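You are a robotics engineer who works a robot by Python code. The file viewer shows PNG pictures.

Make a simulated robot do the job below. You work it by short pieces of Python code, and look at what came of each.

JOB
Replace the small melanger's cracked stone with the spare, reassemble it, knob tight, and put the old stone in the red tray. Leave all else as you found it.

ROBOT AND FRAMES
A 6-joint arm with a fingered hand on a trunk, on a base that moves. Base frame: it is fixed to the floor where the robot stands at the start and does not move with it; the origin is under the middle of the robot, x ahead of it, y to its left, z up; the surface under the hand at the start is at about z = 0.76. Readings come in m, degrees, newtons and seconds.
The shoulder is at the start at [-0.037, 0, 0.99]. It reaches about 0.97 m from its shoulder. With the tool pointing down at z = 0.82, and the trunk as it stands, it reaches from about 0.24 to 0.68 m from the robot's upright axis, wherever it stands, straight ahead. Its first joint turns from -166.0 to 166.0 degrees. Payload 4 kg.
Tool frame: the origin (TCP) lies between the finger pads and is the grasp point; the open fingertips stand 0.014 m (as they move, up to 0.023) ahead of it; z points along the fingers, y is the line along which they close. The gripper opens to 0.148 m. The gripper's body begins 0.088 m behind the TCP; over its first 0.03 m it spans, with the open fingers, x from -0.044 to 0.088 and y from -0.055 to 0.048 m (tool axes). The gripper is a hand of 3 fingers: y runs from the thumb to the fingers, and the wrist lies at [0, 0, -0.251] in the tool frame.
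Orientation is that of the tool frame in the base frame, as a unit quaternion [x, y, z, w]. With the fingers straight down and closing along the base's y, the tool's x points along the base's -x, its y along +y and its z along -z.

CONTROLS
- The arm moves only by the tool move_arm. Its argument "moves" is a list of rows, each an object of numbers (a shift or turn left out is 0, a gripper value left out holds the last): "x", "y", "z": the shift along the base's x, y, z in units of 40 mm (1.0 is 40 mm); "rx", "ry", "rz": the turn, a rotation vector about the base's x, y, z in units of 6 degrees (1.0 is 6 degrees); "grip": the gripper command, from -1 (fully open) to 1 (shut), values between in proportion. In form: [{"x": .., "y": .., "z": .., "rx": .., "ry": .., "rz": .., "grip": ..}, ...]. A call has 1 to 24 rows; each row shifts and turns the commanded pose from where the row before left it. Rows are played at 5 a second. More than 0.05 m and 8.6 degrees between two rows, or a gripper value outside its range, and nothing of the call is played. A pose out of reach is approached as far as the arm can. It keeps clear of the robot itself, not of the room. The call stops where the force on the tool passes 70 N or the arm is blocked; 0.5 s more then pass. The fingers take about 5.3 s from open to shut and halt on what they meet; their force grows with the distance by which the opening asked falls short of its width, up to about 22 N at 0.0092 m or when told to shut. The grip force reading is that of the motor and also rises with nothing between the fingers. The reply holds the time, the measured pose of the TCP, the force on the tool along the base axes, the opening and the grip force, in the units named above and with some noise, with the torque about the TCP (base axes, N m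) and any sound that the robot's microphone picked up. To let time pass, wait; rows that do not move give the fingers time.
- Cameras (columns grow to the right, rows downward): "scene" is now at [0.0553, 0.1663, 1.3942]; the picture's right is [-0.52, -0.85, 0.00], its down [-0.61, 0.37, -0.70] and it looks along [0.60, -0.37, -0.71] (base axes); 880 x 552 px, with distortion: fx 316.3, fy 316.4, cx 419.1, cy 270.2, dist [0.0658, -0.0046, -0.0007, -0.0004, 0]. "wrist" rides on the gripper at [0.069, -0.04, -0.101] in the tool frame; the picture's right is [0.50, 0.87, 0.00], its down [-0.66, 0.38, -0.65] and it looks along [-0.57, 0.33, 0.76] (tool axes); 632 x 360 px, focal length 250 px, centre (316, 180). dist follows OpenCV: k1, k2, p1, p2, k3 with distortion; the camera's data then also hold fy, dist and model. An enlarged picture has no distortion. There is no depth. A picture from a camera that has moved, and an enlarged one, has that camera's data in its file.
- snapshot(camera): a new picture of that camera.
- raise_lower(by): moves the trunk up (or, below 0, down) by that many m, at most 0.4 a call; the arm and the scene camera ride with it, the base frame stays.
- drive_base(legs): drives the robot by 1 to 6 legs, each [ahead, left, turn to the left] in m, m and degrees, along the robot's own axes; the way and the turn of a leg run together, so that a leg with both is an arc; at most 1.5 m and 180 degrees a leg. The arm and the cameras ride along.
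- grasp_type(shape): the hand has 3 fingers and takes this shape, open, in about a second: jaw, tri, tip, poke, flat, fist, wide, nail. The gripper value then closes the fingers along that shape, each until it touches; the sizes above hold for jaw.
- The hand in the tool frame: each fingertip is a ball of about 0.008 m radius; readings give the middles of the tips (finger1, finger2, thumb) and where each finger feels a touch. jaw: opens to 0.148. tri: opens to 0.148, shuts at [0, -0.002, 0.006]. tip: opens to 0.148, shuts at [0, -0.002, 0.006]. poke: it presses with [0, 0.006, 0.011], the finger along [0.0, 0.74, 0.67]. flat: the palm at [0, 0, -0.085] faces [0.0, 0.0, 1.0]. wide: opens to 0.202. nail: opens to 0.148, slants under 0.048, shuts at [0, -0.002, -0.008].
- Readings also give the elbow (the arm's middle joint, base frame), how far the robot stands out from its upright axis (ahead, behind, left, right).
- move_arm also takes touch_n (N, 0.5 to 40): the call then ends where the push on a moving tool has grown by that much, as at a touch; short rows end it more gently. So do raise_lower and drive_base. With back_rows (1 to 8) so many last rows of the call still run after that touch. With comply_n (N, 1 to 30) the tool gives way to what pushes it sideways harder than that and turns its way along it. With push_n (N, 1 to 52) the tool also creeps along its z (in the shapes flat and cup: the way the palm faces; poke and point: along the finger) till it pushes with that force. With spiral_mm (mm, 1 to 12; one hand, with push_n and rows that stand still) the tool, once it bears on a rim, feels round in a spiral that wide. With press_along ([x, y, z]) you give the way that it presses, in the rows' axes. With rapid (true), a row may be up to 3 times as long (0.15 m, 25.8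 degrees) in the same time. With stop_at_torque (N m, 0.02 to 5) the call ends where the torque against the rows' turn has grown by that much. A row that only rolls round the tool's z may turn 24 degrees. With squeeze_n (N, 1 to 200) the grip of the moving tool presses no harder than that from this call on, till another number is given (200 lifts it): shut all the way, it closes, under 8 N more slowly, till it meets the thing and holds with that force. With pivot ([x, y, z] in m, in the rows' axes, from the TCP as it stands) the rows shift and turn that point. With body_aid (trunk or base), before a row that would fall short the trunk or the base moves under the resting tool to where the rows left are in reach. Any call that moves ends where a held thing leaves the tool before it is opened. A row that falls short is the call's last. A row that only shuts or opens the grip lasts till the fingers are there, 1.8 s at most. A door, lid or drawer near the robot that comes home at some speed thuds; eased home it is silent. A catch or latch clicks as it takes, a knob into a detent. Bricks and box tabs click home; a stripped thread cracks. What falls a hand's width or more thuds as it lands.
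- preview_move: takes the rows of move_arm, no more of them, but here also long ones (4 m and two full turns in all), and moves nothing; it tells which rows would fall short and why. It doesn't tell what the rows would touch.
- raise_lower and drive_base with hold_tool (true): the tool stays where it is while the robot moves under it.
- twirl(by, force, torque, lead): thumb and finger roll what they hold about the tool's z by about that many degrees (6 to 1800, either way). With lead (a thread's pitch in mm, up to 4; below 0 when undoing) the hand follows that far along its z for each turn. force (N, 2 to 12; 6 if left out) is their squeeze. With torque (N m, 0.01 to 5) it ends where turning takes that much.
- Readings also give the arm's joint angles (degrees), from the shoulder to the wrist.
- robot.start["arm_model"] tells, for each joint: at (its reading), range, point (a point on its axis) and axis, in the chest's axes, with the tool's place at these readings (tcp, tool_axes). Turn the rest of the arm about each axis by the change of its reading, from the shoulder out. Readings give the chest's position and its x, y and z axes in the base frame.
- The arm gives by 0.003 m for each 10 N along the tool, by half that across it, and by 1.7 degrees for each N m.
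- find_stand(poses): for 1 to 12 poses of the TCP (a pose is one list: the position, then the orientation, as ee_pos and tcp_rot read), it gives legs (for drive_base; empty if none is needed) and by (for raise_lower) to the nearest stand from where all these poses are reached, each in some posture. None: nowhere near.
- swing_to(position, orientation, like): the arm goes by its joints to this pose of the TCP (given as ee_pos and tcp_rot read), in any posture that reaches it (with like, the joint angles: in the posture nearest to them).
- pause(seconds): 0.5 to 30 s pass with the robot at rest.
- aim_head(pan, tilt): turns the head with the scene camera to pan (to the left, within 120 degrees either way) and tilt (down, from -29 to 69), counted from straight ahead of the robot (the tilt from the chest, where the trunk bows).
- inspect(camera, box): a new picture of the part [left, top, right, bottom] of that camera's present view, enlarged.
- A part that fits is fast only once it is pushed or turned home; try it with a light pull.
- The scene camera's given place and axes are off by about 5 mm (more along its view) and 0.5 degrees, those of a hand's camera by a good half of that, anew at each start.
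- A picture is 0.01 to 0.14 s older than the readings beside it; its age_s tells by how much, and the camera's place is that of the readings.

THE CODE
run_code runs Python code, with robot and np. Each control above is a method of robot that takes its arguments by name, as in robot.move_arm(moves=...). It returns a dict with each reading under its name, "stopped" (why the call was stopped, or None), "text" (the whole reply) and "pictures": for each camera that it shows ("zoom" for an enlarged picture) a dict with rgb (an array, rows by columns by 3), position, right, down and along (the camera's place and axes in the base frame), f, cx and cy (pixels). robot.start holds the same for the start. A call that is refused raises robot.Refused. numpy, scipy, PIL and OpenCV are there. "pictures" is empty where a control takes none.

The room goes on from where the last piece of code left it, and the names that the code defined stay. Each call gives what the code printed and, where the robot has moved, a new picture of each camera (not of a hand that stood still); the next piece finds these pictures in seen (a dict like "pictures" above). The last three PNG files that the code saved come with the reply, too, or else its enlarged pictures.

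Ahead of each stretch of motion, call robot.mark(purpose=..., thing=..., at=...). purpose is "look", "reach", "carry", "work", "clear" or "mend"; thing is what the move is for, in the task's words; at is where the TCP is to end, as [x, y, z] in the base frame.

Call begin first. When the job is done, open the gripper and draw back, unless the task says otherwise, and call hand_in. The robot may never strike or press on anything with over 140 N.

Request:
begin()

```text
The code runs in /workdir/runs/start0.
clock: 0.0
ee_pos: [0.3447, 0.0303, 1.0917]
tcp_rot: [-0.001, 1.0, 0.0, 0.0]
force: [0.0, 0.3, 0.3]
ft_torque: [-0.01, 0.02, 0.02]
finger_gap: 0.1481
grasp_force: 0.1
shape: jaw
fingertips: [[0.0712, 0.0409, 0.0052], [-0.0707, 0.0413, 0.0063], [0.0002, -0.082, 0.0065]]
joint angles: [-5.8, -11.9, 0.0, 100.3, -1.2, 80.2, -84.1]
elbow: [-0.0029, -0.0019, 1.3672]
trunk travel left (down, up): [-0.139, 0.178]
robot x, y, heading: [0.0018, 0.0002, -0.0]
stands out: [0.427, 0.316, 0.36, 0.26]
chest position: [-0.0661, 0.0003, 0.9964]
chest axes: [[0.9798, 0.0, -0.2], [0.0, 1.0, 0.0], [0.2, 0.0, 0.9798]]
head pan, tilt: [-31.5, 45.3]
at 0 s; pictures: scene, wrist
```

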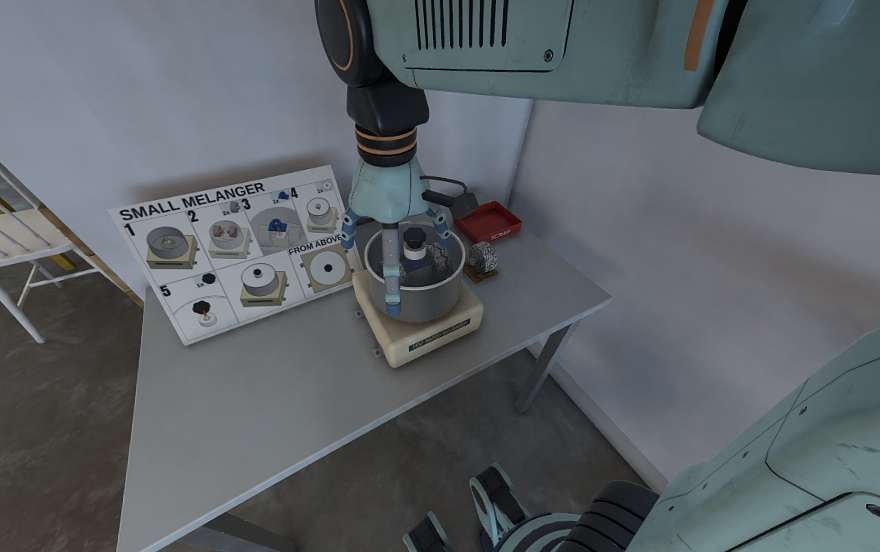

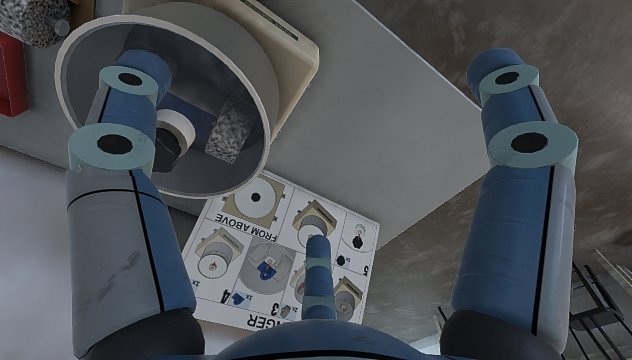

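```python
from PIL import Image
import json
print({k:v for k,v in robot.start.items() if k not in('pictures','text')})
def zoom(cam,box,name):
    r=robot.inspect(camera=cam,box=box)
    p=r['pictures']['zoom']
    Image.fromarray(p['rgb']).save(name)
    print(name,p['rgb'].shape,{k:v for k,v in p.items() if k!='rgb'})
    return p
z1=zoom('scene',[105,160,365,350],'a.png')
z2=zoom('scene',[340,190,530,330],'b.png')
z3=zoom('wrist',[180,160,390,340],'c.png')
```

```text
{'stopped': None, 'clock': 0.0, 'ee_pos': [0.3447, 0.0303, 1.0917], 'tcp_rot': [-0.001, 1.0, 0.0, 0.0], 'force': [0.0, 0.3, 0.3], 'ft_torque': [-0.01, 0.02, 0.02], 'finger_gap': 0.1481, 'grasp_force': 0.1, 'shape': 'jaw', 'fingertips': [[0.0712, 0.0409, 0.0052], [-0.0707, 0.0413, 0.0063], [0.0002, -0.082, 0.0065]], 'joint angles': [-5.8, -11.9, 0.0, 100.3, -1.2, 80.2, -84.1], 'elbow': [-0.0029, -0.0019, 1.3672], 'trunk travel left (down, up)': [-0.139, 0.178], 'robot x, y, heading': [0.0018, 0.0002, -0.0], 'stands out': [0.427, 0.316, 0.36, 0.26], 'chest position': [-0.0661, 0.0003, 0.9964], 'chest axes': [[0.9798, 0.0, -0.2], [0.0, 1.0, 0.0], [0.2, 0.0, 0.9798]], 'head pan, tilt': [-31.5, 45.3], 'arm_model': {'at': [-5.79, -11.89, 0.0, 100.25, -1.17, 80.16, -84.12], 'range': [[-164.0, 164.0], [-84.0, 118.0], [0.0, 0.0], [2.0, 147.0], [-164.0, 164.0], [-115.0, 115.0], [-172.0, 172.0]], 'point': [[0.03, 0.0, -0.1675], [0.03, 0.0, 0.0], [0.007, -0.0023, 0.1099], [-0.0097, -0.004, 0.3742], [0.0992, 0.007, 0.4154], [0.3329, 0.0307, 0.422], [0.3469, 0.0307, 0.3535]], 'axis': [[0.0, 0.0, -1.0], [-0.1009, 0.9949, 0.0], [0.0, 0.0, 0.0], [-0.1009, 0.9949, 0.0], [0.9945, 0.1009, 0.0285], [-0.1003, 0.9947, -0.0205], [0.2, 0.0, -0.9798]], 'slides': [False, False, False, False, False, False, False], 'tcp': [0.383, 0.0307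, 0.1764], 'tool_axes': [[-0.9798, 0.0, -0.2], [0.0, 1.0, 0.0], [0.2, 0.0, -0.9798]]}}
a.png (548, 880, 3) {'position': array([0.0553, 0.1663, 1.3942]), 'right': array([-0.5222, -0.8528,  0.    ]), 'down': array([-0.6058,  0.3709, -0.7039]), 'along': array([ 0.6003, -0.3676, -0.7103]), 'f': 920.9, 'cx': 950.9, 'cy': 317.2, 'age_s': 0.041}
b.png (548, 880, 3) {'position': array([0.0553, 0.1663, 1.3942]), 'right': array([-0.5222, -0.8528,  0.    ]), 'down': array([-0.6058,  0.3709, -0.7039]), 'along': array([ 0.6003, -0.3676, -0.7103]), 'f': 1243.3, 'cx': 378.2, 'cy': 313.7, 'age_s': 0.041}
c.png (360, 632, 3) {'position': array([ 0.275 , -0.0098,  1.1924]), 'right': array([-0.5003,  0.8658, -0.0011]), 'down': array([0.6542, 0.3788, 0.6546]), 'along': array([ 0.5672,  0.3268, -0.7559]), 'f': 499.9, 'cx': 378.0, 'cy': 40.0, 'age_s': 0.021}
at 0 s; pictures: a.png, b.png, c.png
```

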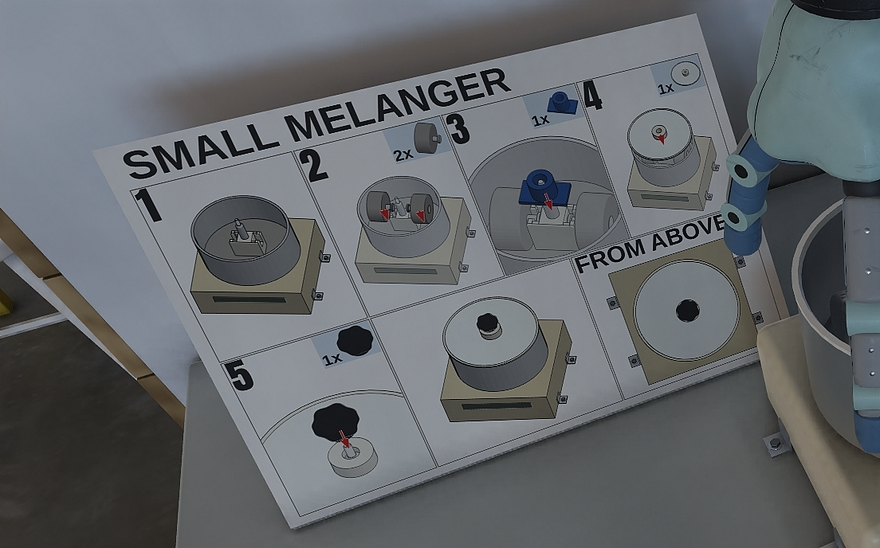

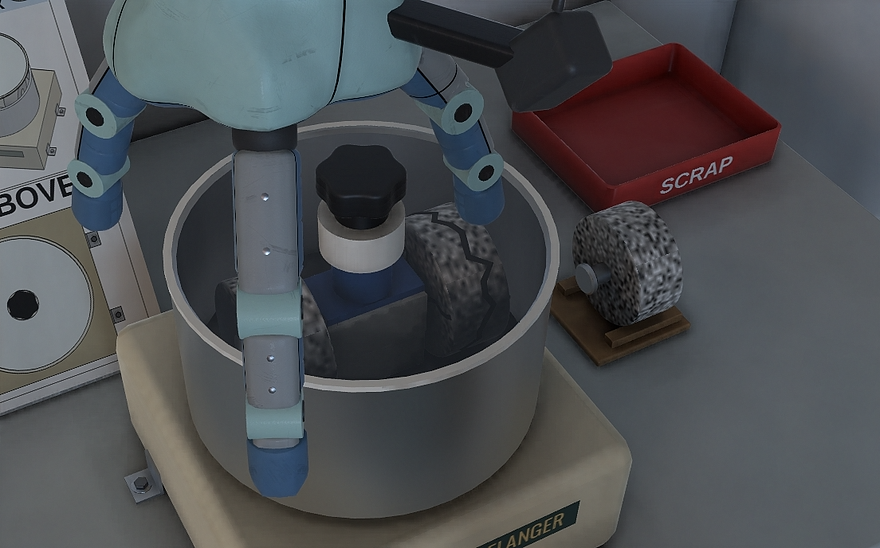

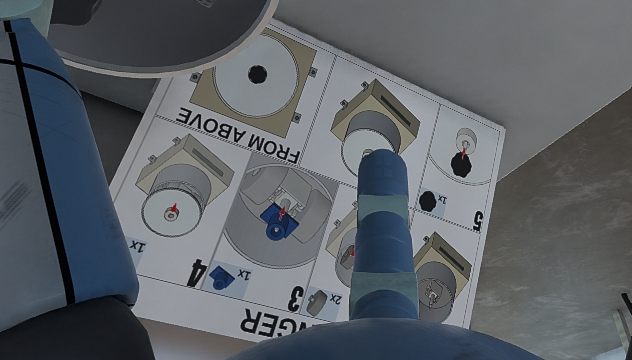

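```python
z1=zoom('scene',[135,205,205,275],'a.png')
z2=zoom('scene',[195,195,260,265],'b.png')
z3=zoom('scene',[245,185,310,255],'c.png')
```

```text
a.png (548, 880, 3) {'position': array([0.0553, 0.1663, 1.3942]), 'right': array([-0.5222, -0.8528,  0.    ]), 'down': array([-0.6058,  0.3709, -0.7039]), 'along': array([ 0.6003, -0.3676, -0.7103]), 'f': 2554.7, 'cx': 2374.3, 'cy': 510.0, 'age_s': 0.041}
b.png (548, 880, 3) {'position': array([0.0553, 0.1663, 1.3942]), 'right': array([-0.5222, -0.8528,  0.    ]), 'down': array([-0.6058,  0.3709, -0.7039]), 'along': array([ 0.6003, -0.3676, -0.7103]), 'f': 2525.3, 'cx': 1930.2, 'cy': 588.1, 'age_s': 0.041}
c.png (548, 880, 3) {'position': array([0.0553, 0.1663, 1.3942]), 'right': array([-0.5222, -0.8528,  0.    ]), 'down': array([-0.6058,  0.3709, -0.7039]), 'along': array([ 0.6003, -0.3676, -0.7103]), 'f': 2505.1, 'cx': 1542.7, 'cy': 666.0, 'age_s': 0.041}
at 0 s; pictures: a.png, b.png, c.png
```

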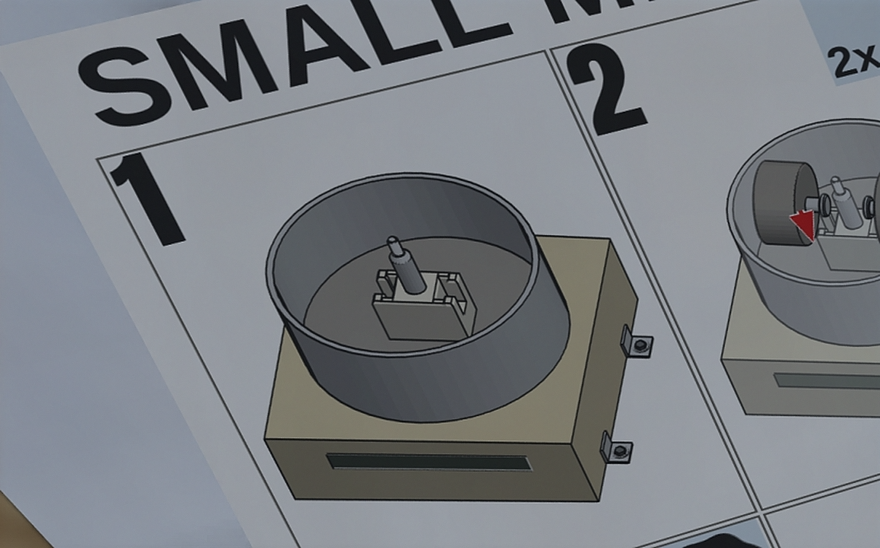

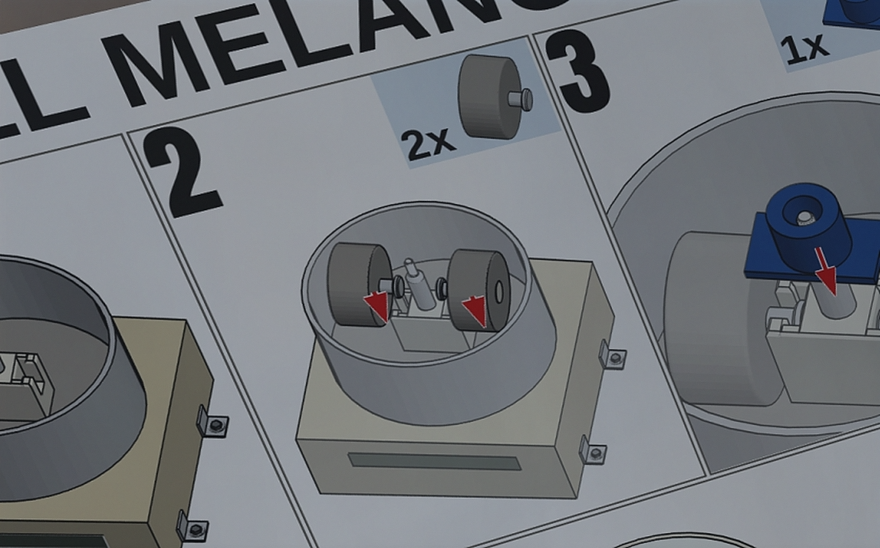

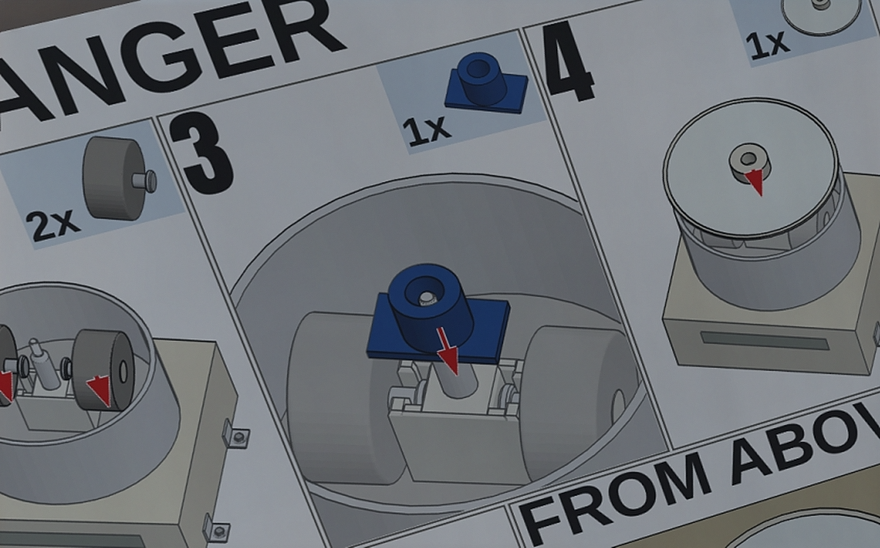

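```python
z1=zoom('scene',[295,175,350,240],'a.png')
z2=zoom('scene',[170,265,240,335],'b.png')
z3=zoom('scene',[455,232,515,290],'c.png')
```

```text
a.png (548, 880, 3) {'position': array([0.0553, 0.1663, 1.3942]), 'right': array([-0.5222, -0.8528,  0.    ]), 'down': array([-0.6058,  0.3709, -0.7039]), 'along': array([ 0.6003, -0.3676, -0.7103]), 'f': 2689.3, 'cx': 1252.8, 'cy': 801.7, 'age_s': 0.041}
b.png (548, 880, 3) {'position': array([0.0553, 0.1663, 1.3942]), 'right': array([-0.5222, -0.8528,  0.    ]), 'down': array([-0.6058,  0.3709, -0.7039]), 'along': array([ 0.6003, -0.3676, -0.7103]), 'f': 2531.1, 'cx': 2101.5, 'cy': 40.4, 'age_s': 0.041}
c.png (548, 880, 3) {'position': array([0.0553, 0.1663, 1.3942]), 'right': array([-0.5222, -0.8528,  0.    ]), 'down': array([-0.6058,  0.3709, -0.7039]), 'along': array([ 0.6003, -0.3676, -0.7103]), 'f': 2997.9, 'cx': -181.9, 'cy': 361.0, 'age_s': 0.041}
at 0 s; pictures: a.png, b.png, c.png
```

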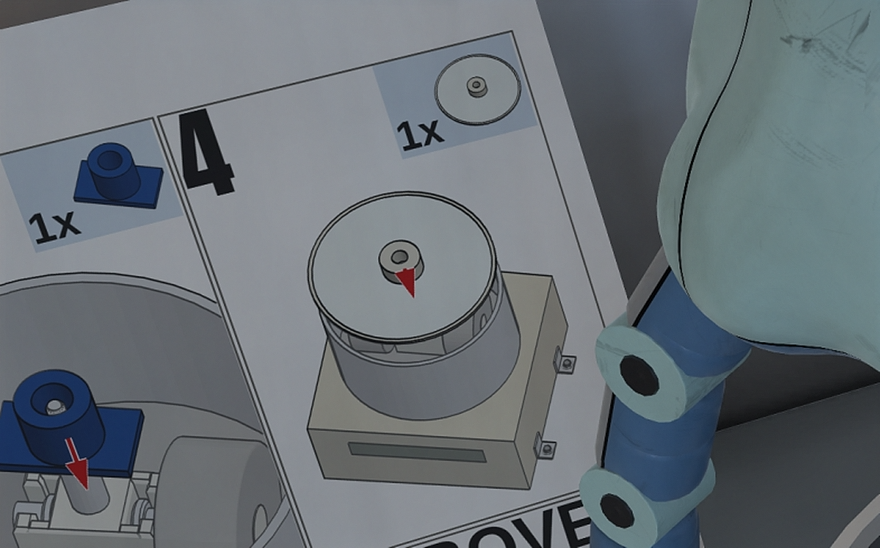

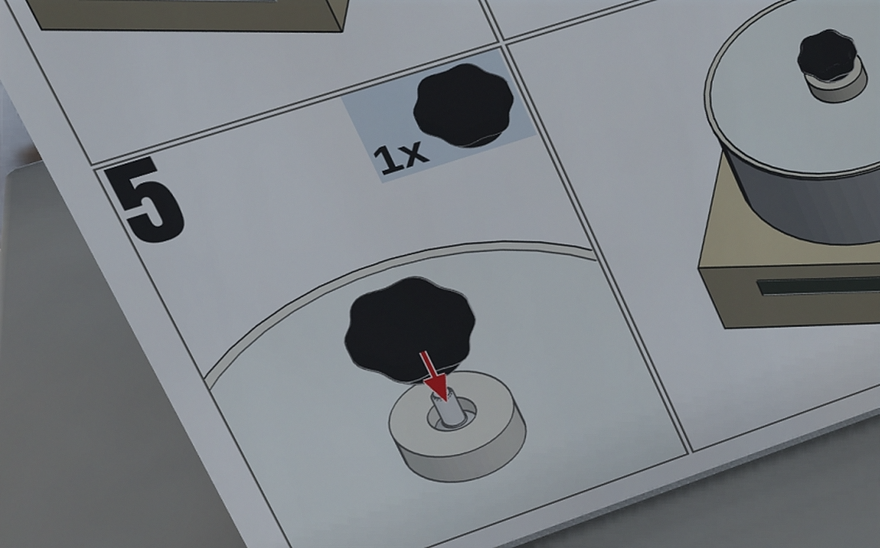

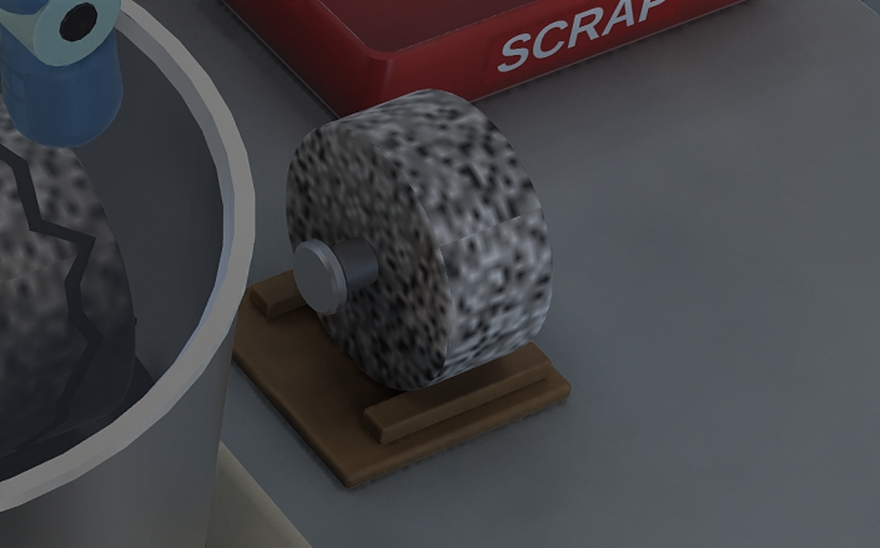

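```python
z1=zoom('scene',[380,218,470,295],'a.png')
z2=zoom('wrist',[120,70,280,200],'b.png')
z3=zoom('wrist',[0,0,140,120],'c.png')
```

```text
a.png (548, 880, 3) {'position': array([0.0553, 0.1663, 1.3942]), 'right': array([-0.5222, -0.8528,  0.    ]), 'down': array([-0.6058,  0.3709, -0.7039]), 'along': array([ 0.6003, -0.3676, -0.7103]), 'f': 2255.3, 'cx': 397.9, 'cy': 371.3, 'age_s': 0.041}
b.png (360, 632, 3) {'position': array([ 0.275 , -0.0098,  1.1924]), 'right': array([-0.5003,  0.8658, -0.0011]), 'down': array([0.6542, 0.3788, 0.6546]), 'along': array([ 0.5672,  0.3268, -0.7559]), 'f': 692.2, 'cx': 637.2, 'cy': 304.6, 'age_s': 0.021}
c.png (360, 632, 3) {'position': array([ 0.275 , -0.0098,  1.1924]), 'right': array([-0.5003,  0.8658, -0.0011]), 'down': array([0.6542, 0.3788, 0.6546]), 'along': array([ 0.5672,  0.3268, -0.7559]), 'f': 749.9, 'cx': 948.0, 'cy': 540.0, 'age_s': 0.021}
at 0 s; pictures: a.png, b.png, c.png
```

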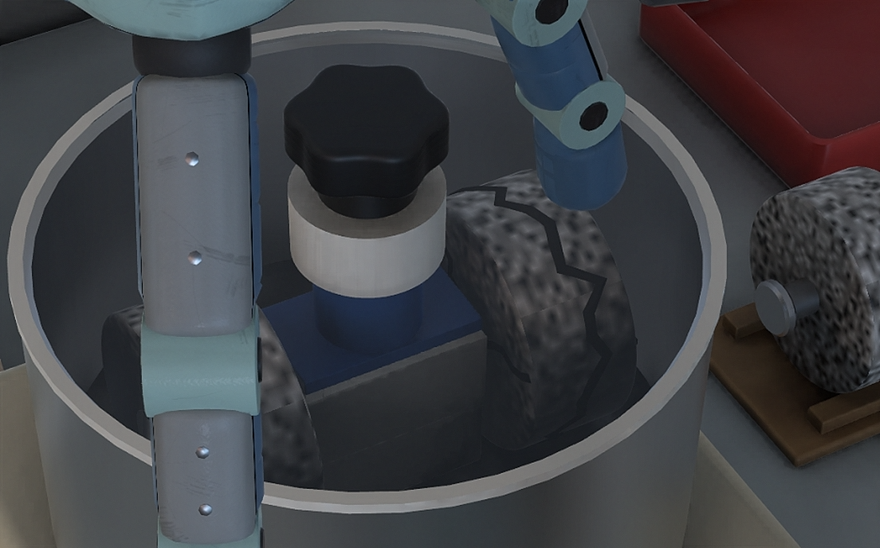

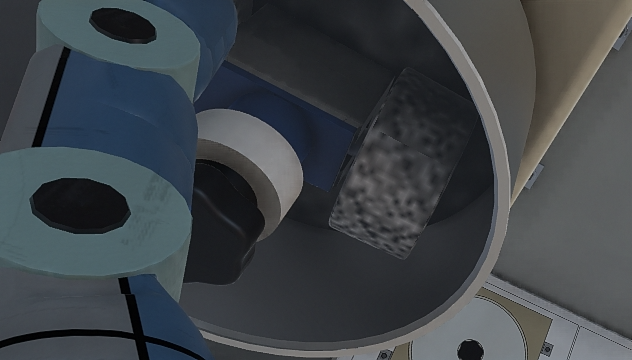

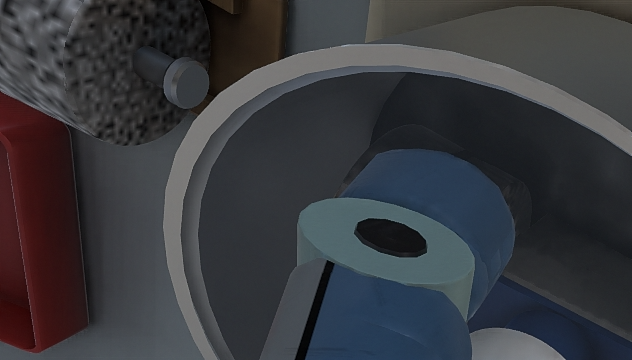

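```python
import cv2
from scipy.spatial.transform import Rotation as Rot
from scipy.optimize import least_squares
np.set_printoptions(precision=4,suppress=True)
S0=robot.start['pictures']['scene']; W0=robot.start['pictures']['wrist']
print({k:v for k,v in S0.items() if k!='rgb'});print({k:v for k,v in W0.items() if k!='rgb'})
def ray(p,u,v):
    fx=p['f'];fy=p.get('fy',fx)
    if p.get('dist') is not None:
        K=np.array([[fx,0,p['cx']],[0,fy,p['cy']],[0,0,1]])
        x,y=cv2.undistortPoints(np.array([[[u,v]]],float),K,np.array(p['dist'],float))[0,0]
    else: x,y=(u-p['cx'])/fx,(v-p['cy'])/fy
    d=x*np.array(p['right'])+y*np.array(p['down'])+np.array(p['along'])
    return np.array(p['position']),d/np.linalg.norm(d)
def onz(p,u,v,z):
    o,d=ray(p,u,v);return o+d*(z-o[2])/d[2]
def proj(p,X):
    X=np.atleast_2d(X)-np.array(p['position'])
    x=X@np.array(p['right'])/(X@np.array(p['along']));y=X@np.array(p['down'])/(X@np.array(p['along']))
    if p.get('dist') is not None:
        k1,k2,p1,p2,k3=p['dist'];r2=x*x+y*y;s=1+k1*r2+k2*r2**2+k3*r2**3
        x,y=x*s+2*p1*x*y+p2*(r2+2*x*x),y*s+p1*(r2+2*y*y)+2*p2*x*y
    return np.c_[x*p['f']+p['cx'],y*p.get('fy',p['f'])+p['cy']]
def tri(*obs):
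    A=np.zeros((3,3));b=np.zeros(3);rs=[ray(*o) for o in obs]
    for o,d in rs:
        M=np.eye(3)-np.outer(d,d);A+=M;b+=M@o
    X=np.linalg.solve(A,b)
    return X,[float(np.linalg.norm(np.cross(X-o,d))) for o,d in rs]
def zoom(cam,box,name=None,gain=1.0,up=1):
    p=robot.inspect(camera=cam,box=[int(round(b)) for b in box])['pictures']['zoom']
    if name: save(p['rgb'],name,gain,up)
    return p
def save(rgb,name,gain=1.0,up=1):
    im=(255*(np.clip(rgb/255.,0,1))**(1/gain)).astype(np.uint8)
    if up!=1: im=cv2.resize(im,None,fx=up,fy=up,interpolation=cv2.INTER_CUBIC)
    Image.fromarray(im).save(name)
sA=zoom('scene',[355,210,475,300],'a.png',1.4)
wA=zoom('wrist',[40,0,340,210],'b.png',1.4,2)
sB=zoom('scene',[340,255,500,375],'c.png',1.4)
```

```text
{'position': array([0.0553, 0.1663, 1.3942]), 'right': array([-0.5222, -0.8528,  0.    ]), 'down': array([-0.6058,  0.3709, -0.7039]), 'along': array([ 0.6003, -0.3676, -0.7103]), 'f': 316.3, 'cx': 419.1, 'cy': 270.2, 'fy': 316.4, 'dist': array([ 0.0658, -0.0046, -0.0007, -0.0004,  0.    ]), 'model': 'radial', 'age_s': 0.041}
{'position': array([ 0.275 , -0.0098,  1.1924]), 'right': array([-0.5003,  0.8658, -0.0011]), 'down': array([0.6542, 0.3788, 0.6546]), 'along': array([ 0.5672,  0.3268, -0.7559]), 'f': 250.0, 'cx': 316.0, 'cy': 180.0, 'age_s': 0.021}
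at 0 s; pictures: a.png, b.png, c.png
```

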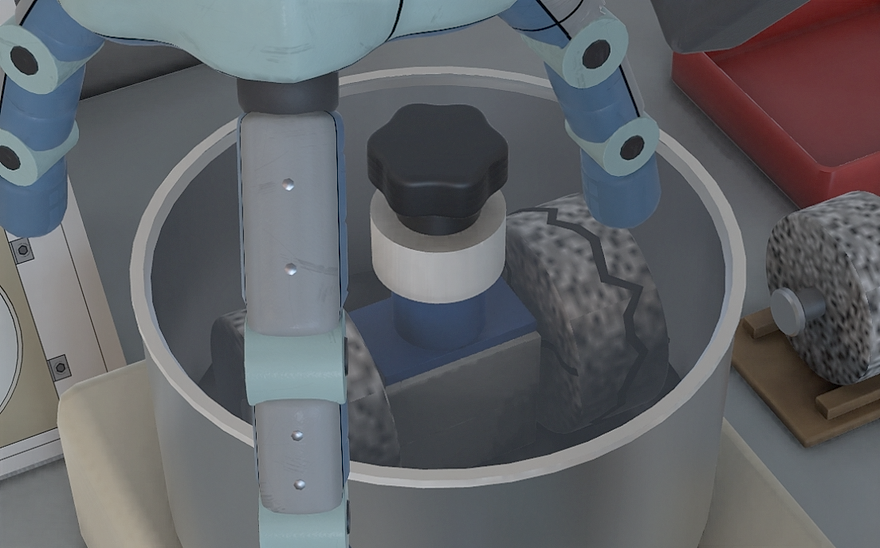

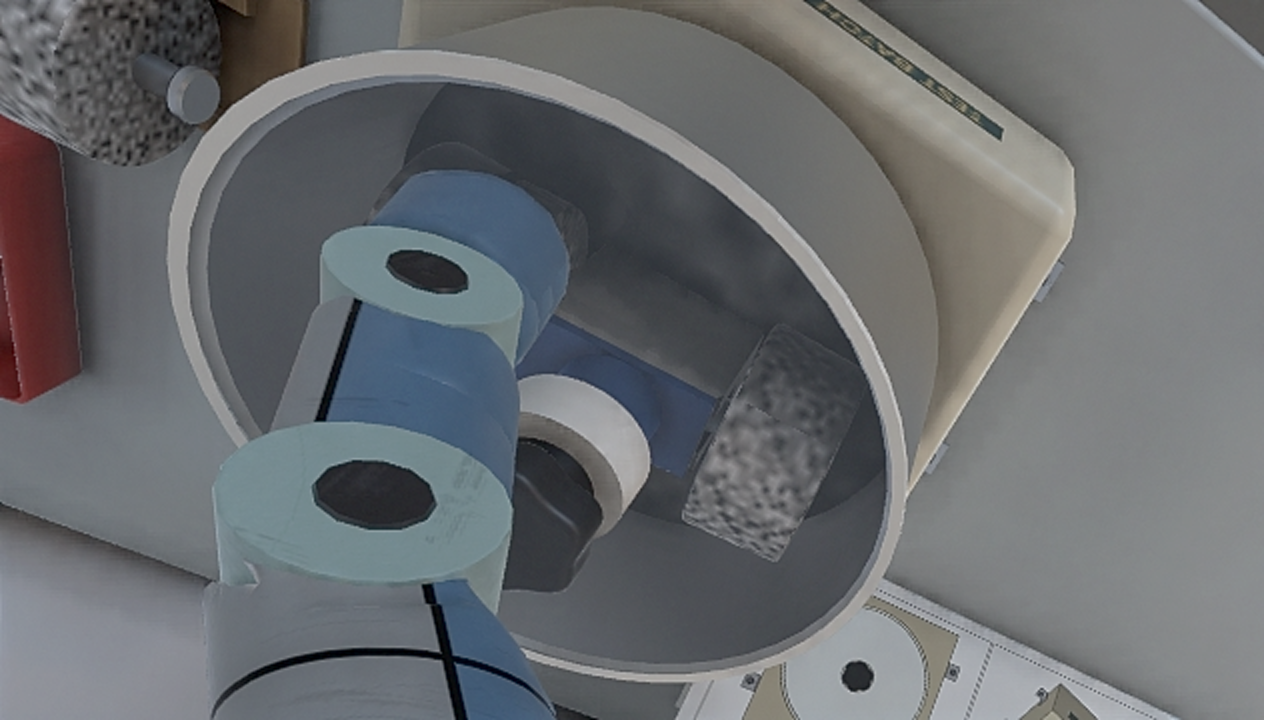

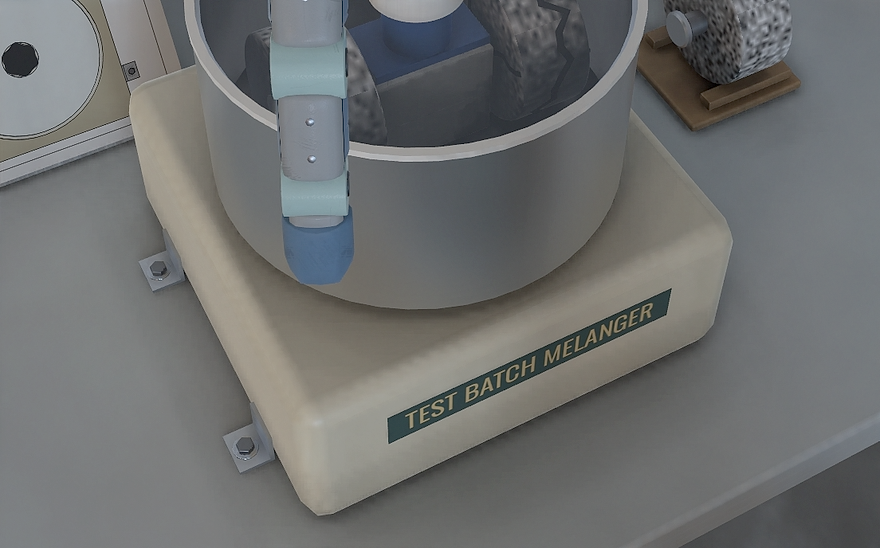

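```python
def fitcirc(obs,x0,fix=None):
    def res(q):
        r=[]
        for p,pts in obs:
            for u,v in pts:
                X=onz(p,u,v,q[2]);r.append(np.hypot(X[0]-q[0],X[1]-q[1])-q[3])
        if fix: 
            for i,val in fix.items(): r.append(100*(q[i]-val))
        return r
    s=least_squares(res,x0);return s.x,np.abs(s.fun).max()
sp=[(131,270),(746,275),(440,66),(440,487),(158,187),(219,130),(520,72),(690,157),(733,331),(617,445),(516,479),(208,421),(146,345)]
wp=[(u/2,v/2) for u,v in [(168,250),(420,49),(250,89),(600,86),(750,186),(850,297),(908,470),(872,601),(700,682),(560,668),(195,370)]]
print(fitcirc([(sA,sp),(wA,wp)],[0.45,-0.1,0.9,0.1]))
print('axle head',tri((sA,786,312),(wA,199/2,100/2)))
print('label corner',tri((sB,388,419),(wA,1001/2,141/2)), tri((sB,388,444),(wA,1003/2,127/2)))
for uv in [(245,446),(157,268),(318,516),(712,330)]: print(onz(sB,*uv,0.76))
print('table',[onz(S0,*uv,0.76) for uv in [(612,297),(148,288),(120,550),(155,545),(500,200)]])
print('card',[onz(S0,*uv,0.76) for uv in [(185,346),(352,286)]])
print('tray',[onz(S0,*uv,0.785) for uv in [(454,219),(496,201),(522,221),(477,238)]])
```

```text
(array([ 0.4584, -0.0712,  0.9724,  0.0994]), np.float64(0.005582257058273962))
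axle head (array([ 0.486 , -0.2537,  0.8338]), [0.0017852714422985359, 0.001785271442298489])
label corner (array([0.3516, 0.0077, 0.84  ]), [0.0012836081330246723, 0.0012836081330247643]) (array([0.352 , 0.0075, 0.8184]), [0.001785503719788862, 0.0017855037197888044])
[0.4191 0.0528 0.76  ]
[0.5412 0.0456 0.76  ]
[0.3679 0.0399 0.76  ]
[ 0.353  -0.1849  0.76  ]
table [array([ 0.252 , -0.5312,  0.76  ]), array([0.8994, 0.4655, 0.76  ]), array([0.332 , 0.5012, 0.76  ]), array([0.3109, 0.4609, 0.76  ]), array([ 0.7417, -0.594 ,  0.76  ])]
card [array([0.6602, 0.4041, 0.76  ]), array([0.6343, 0.0227, 0.76  ])]
tray [array([ 0.7093, -0.3659,  0.785 ]), array([ 0.7172, -0.5485,  0.785 ]), array([ 0.5869, -0.5423,  0.785 ]), array([ 0.5954, -0.3685,  0.785 ])]
at 0 s; pictures: none, as the robot has not moved
```

```python
def circ(c,r,n=90,ax='z'):
    t=np.linspace(0,2*np.pi,n)
    if isinstance(ax,str): a,b=np.array([1,0,0]),np.array([0,1,0])
    else:
        ax=np.array(ax,float);ax/=np.linalg.norm(ax);a=np.cross(ax,[0,0,1]);a/=np.linalg.norm(a);b=np.cross(ax,a)
    return np.array(c)+r*(np.outer(np.cos(t),a)+np.outer(np.sin(t),b))
def over(p,curves,name,gain=1.4,up=1):
    im=(255*(p['rgb']/255.)**(1/gain)).astype(np.uint8)
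    if up!=1: im=cv2.resize(im,None,fx=up,fy=up,interpolation=cv2.INTER_CUBIC)
    im=np.ascontiguousarray(im)
    cols=[(255,0,0),(0,255,0),(255,255,0),(0,255,255),(255,0,255),(255,128,0)]
    for i,c in enumerate(curves):
        q=(proj(p,c)+.5)*up-.5
        if len(q)==1: cv2.drawMarker(im,tuple(int(round(a)) for a in q[0]),cols[i%6],cv2.MARKER_CROSS,10,1)
        else: cv2.polylines(im,[np.round(q*16).astype(np.int32)],False,cols[i%6],1,cv2.LINE_AA,4)
    Image.fromarray(im).save(name)
for p,pts in [(sA,sp),(wA,wp)]:
    for z in (0.96,0.97,0.98):
        q,e=fitcirc([(p,pts)],[0.45,-0.1,z,0.1],{2:z});print(q,e)
    print([round(np.hypot(*(onz(p,u,v,z)[:2]-q[:2]))-q[3],4) for u,v in pts])
c=[0.4584,-0.0712]
cs=[circ(c+[0.9724],0.0994),circ(c+[0.975],0.022),circ(c+[0.997],0.022),circ(c+[1.03],0.022)]
over(sA,cs,'a.png');over(wA,cs,'b.png',up=2)
```

```text
[ 0.4729 -0.0788  0.96    0.1035] 0.0013989046922142645
[ 0.4632 -0.0731  0.97    0.1012] 0.0013666867302776081
[ 0.4536 -0.0675  0.98    0.0988] 0.0013344687702824265
[np.float64(-0.0012), np.float64(-0.0004), np.float64(0.0008), np.float64(0.0009), np.float64(0.0), np.float64(-0.0003), np.float64(0.0013), np.float64(-0.0011), np.float64(-0.0007), np.float64(0.0), np.float64(0.0006), np.float64(0.0008), np.float64(-0.0007)]
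[ 0.4647 -0.0739  0.96    0.1027] 0.001058100421069283
[ 0.4565 -0.0712  0.97    0.0983] 0.0010125711438507823
[ 0.4484 -0.0684  0.98    0.0938] 0.0009670418667162145
[np.float64(-0.0002), np.float64(-0.0004), np.float64(-0.0001), np.float64(0.001), np.float64(-0.0001), np.float64(0.0002), np.float64(-0.0008), np.float64(0.0002), np.float64(-0.0), np.float64(0.0003), np.float64(-0.0001)]
at 0 s; pictures: a.png, b.png
```

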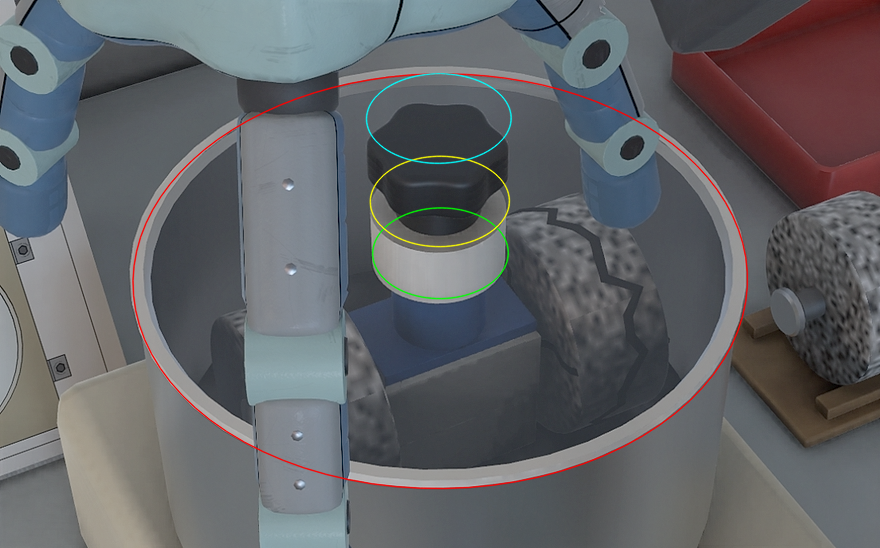

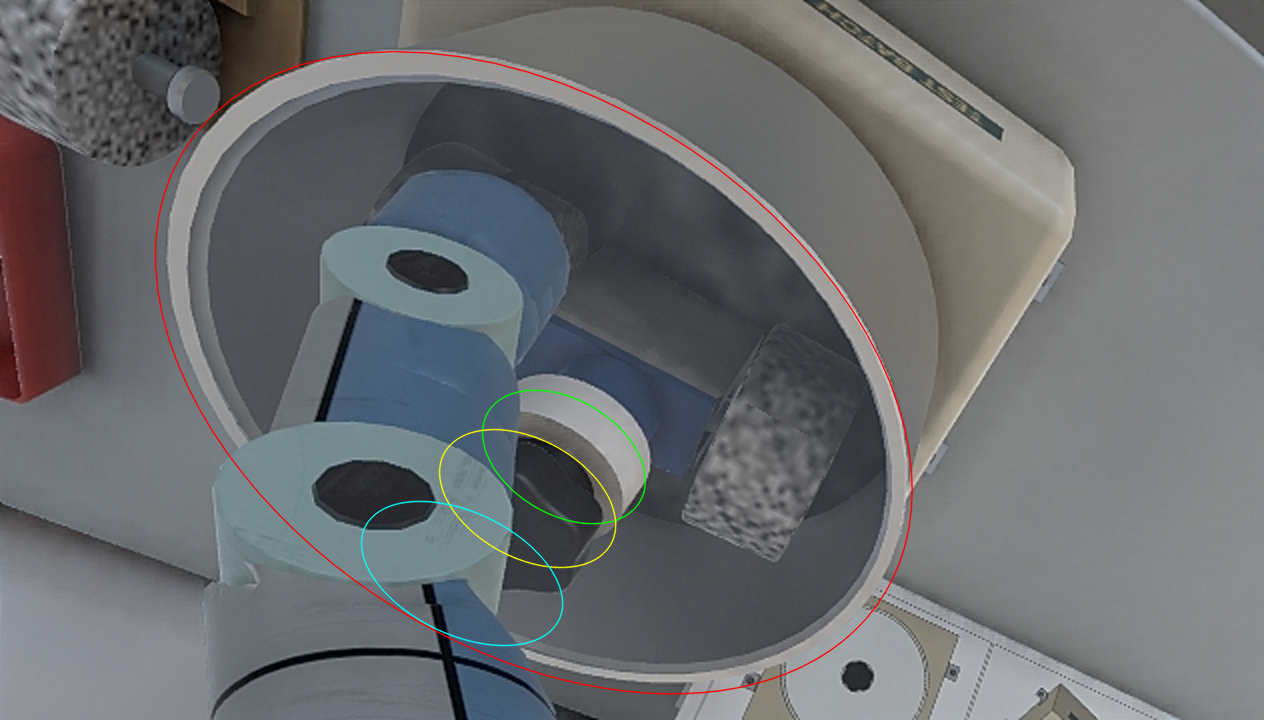

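```python
from scipy.spatial.transform import Slerp
R0=Rot.from_quat([0,1,0,0])
last=dict(robot.start); log=[]
def Ry(deg): return Rot.from_euler('z',deg,degrees=True)*R0
def g_of(gap): return float(np.clip(1-2*gap/0.148,-1,1))
def show(r):
    print({k:v for k,v in r.items() if k not in('pictures','text','chest axes','stands out','elbow','head pan, tilt','trunk travel left (down, up)')})
def do(rows,quiet=False,**kw):
    global last
    r=robot.move_arm(moves=rows,**kw);last=r;log.append(r)
    if not quiet: print(r['text'].split('elbow')[0], '| stopped:',r['stopped'], '| chest',r.get('chest position'), '|', r['text'].split('head pan')[-1][20:])
    return r
def row(d=(0,0,0),rv=(0,0,0),g=None):
    o=dict(x=d[0]/.04,y=d[1]/.04,z=d[2]/.04,rx=rv[0]/6,ry=rv[1]/6,rz=rv[2]/6)
    o={k:float(v) for k,v in o.items()}
    if g is not None:o['grip']=float(g)
    return o
def path(wps,n,rv=(0,0,0),g=None,start=None,rnd=0.03,rspan=(0,1),ease=0.6):
    P=[np.array(last['ee_pos'] if start is None else start,float)]+[np.array(w,float) for w in wps]
    pts=[P[0]]
    for i in range(1,len(P)-1):
        a,b,c=P[i-1],P[i],P[i+1]
        la,lc=np.linalg.norm(a-b),np.linalg.norm(c-b)
        r=min(rnd,la/2,lc/2);A=b+(a-b)/la*r;C=b+(c-b)/lc*r
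        for t in np.linspace(0,1,12): pts.append((1-t)**2*A+2*t*(1-t)*b+t*t*C)
    pts.append(P[-1]);pts=np.array(pts)
    s=np.r_[0,np.cumsum(np.linalg.norm(np.diff(pts,axis=0),axis=1)+1e-12)];s/=s[-1]
    t=np.linspace(0,1,n+1);u=t-ease*np.sin(2*np.pi*t)/(2*np.pi)
    Q=np.c_[[np.interp(u,s,pts[:,k]) for k in range(3)]].T
    w=np.clip((u-rspan[0])/(rspan[1]-rspan[0]),0,1)
    return [row(Q[i+1]-Q[i],np.array(rv)*(w[i+1]-w[i]),g) for i in range(n)]
rows=path([[0.461,-0.072,1.05]],20,(0,0,-240),g_of(0.075))
print(robot.preview_move(moves=rows)['text'])
print(robot.preview_move(moves=path([[0.5,-0.3,1.09],[0.64,-0.43,0.83]],10))['text'])
print(robot.find_stand(poses=[[0.64,-0.43,0.83,0,1,0,0],[0.46,-0.07,1.1,0,1,0,0],[0.46,0.25,0.79,0,1,0,0]]))
```

```text
every row is in reach
fingertips at the last pose, as now bent (base frame): [[0.461, -0.153, 1.044], [0.39, -0.03, 1.044], [0.532, -0.03, 1.044]]
would fall short: row 7, 8, 9, 10 (row 7: the arm is stretched; short by 0.079 m and 0.0 degrees; no clear posture reaches the last pose from here; it does with the base 0.2 m ahead and 0.0 to the left; with body_aid the robot looks for a place from which the rows are in reach)
fingertips at the last pose, as now bent (base frame): [[0.568, -0.389, 0.825], [0.71, -0.389, 0.825], [0.639, -0.512, 0.825]]
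{'stopped': None, 'text': 'legs: [[0.15, -0.225, 0.0]]\nby: 0.0', 'legs': [[0.15, -0.225, 0.0]], 'by': 0.0, 'pictures': {}}
at 0 s; pictures: scene, wrist
```

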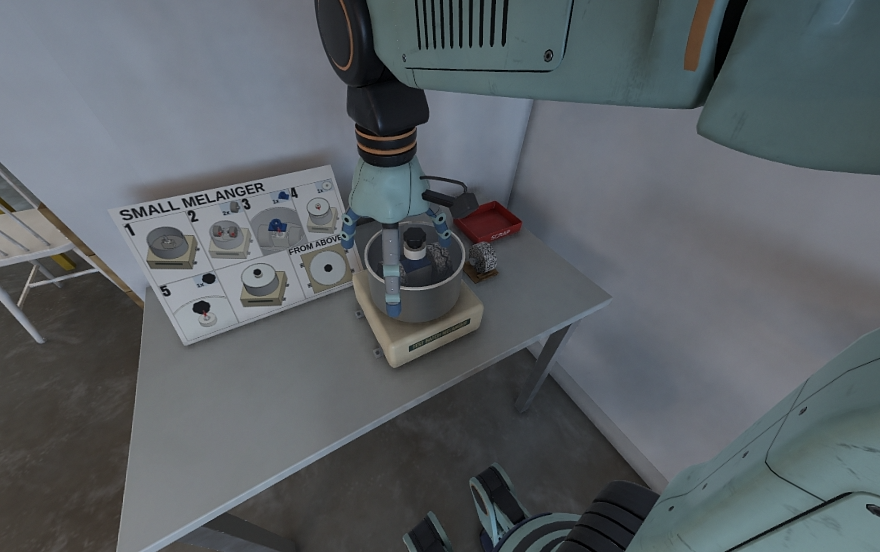

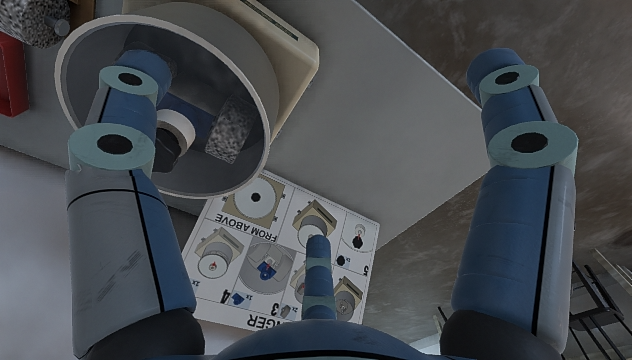

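```python
robot.mark(purpose='reach',thing='knob',at=[0.461,-0.072,1.05])
r=do(path([[0.461,-0.072,1.05]],20,(0,0,-240),g_of(0.075),ease=0.4),rapid=True,squeeze_n=200)
views=[(robot.start,W0,S0)]
def grab():
    w=robot.snapshot(camera='wrist');s=robot.snapshot(camera='scene')
    views.append((last,w['pictures']['wrist'],s['pictures']['scene']));return views[-1][1],views[-1][2]
W1,S1=grab()
wB=zoom('wrist',[160,60,470,300],'a.png',1.4,2)
```

```text
clock: 4.5
ee_pos: [0.4616, -0.0705, 1.0496]
tcp_rot: [0.866, -0.501, -0.002, 0.0]
force: [-1.3, 0.1, 0.9]
ft_torque: [-0.01, 0.0, 0.01]
finger_gap: 0.0747
grasp_force: 0.0
shape: jaw
fingertips: [[0.0393, 0.023, 0.0062], [-0.0387, 0.0223, 0.0064], [0.0003, -0.0458, 0.0055]]
joint angles: [9.6, 7.6, 0.0, 82.3, 2.0, 78.9, 140.3]
 | stopped: None | chest [-0.0661, 0.0003, 0.9964] | ]
at 4 s; pictures: scene, wrist, a.png
```

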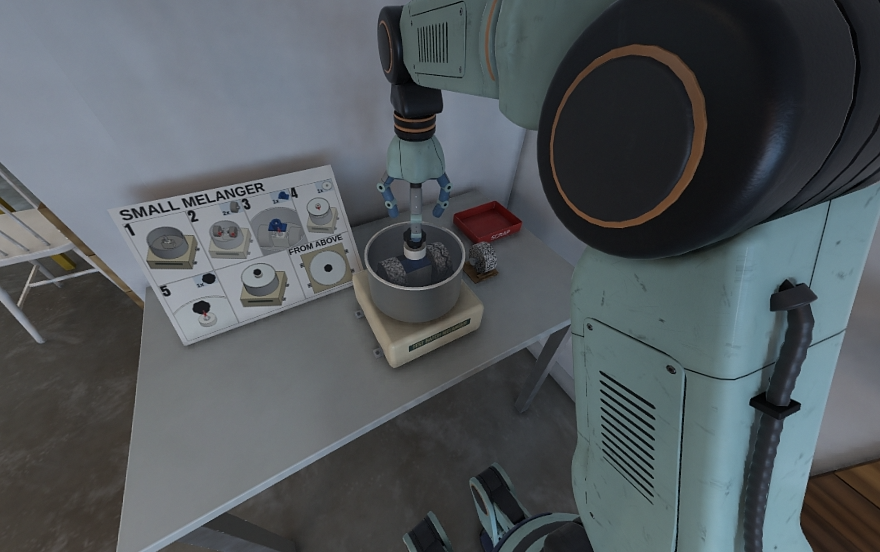

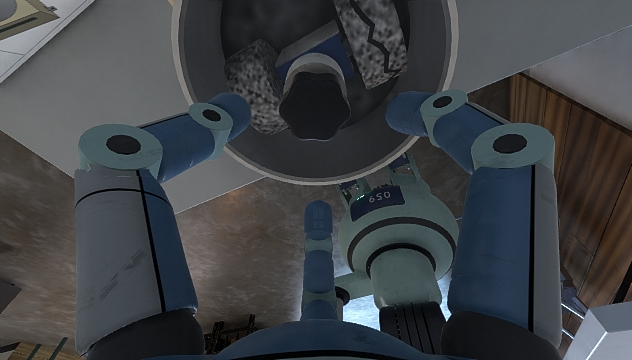

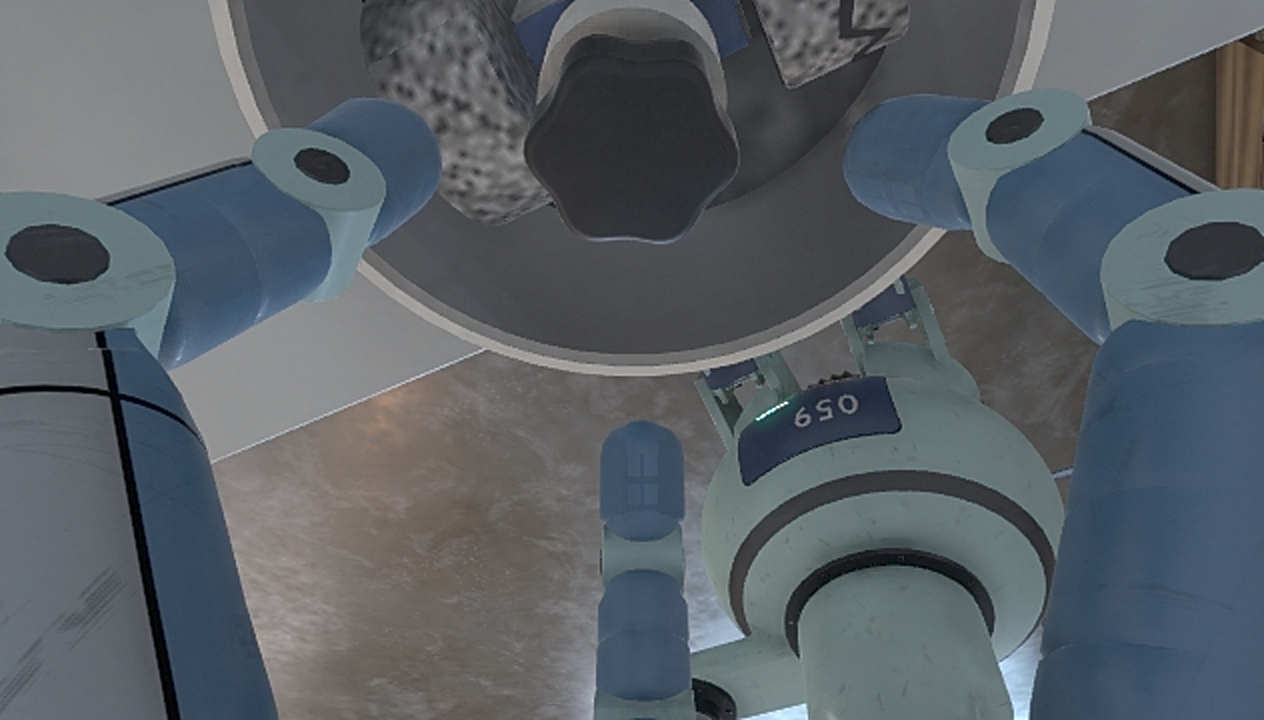

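```python
wC=zoom('wrist',[150,0,480,188],'a.png',1.6,2)
sC=zoom('scene',[355,210,475,300],'b.png',1.6,1.5)
sD=zoom('scene',[365,160,465,250],'c.png',1.4,1.5)
```

```text
at 4 s; pictures: a.png, b.png, c.png
```

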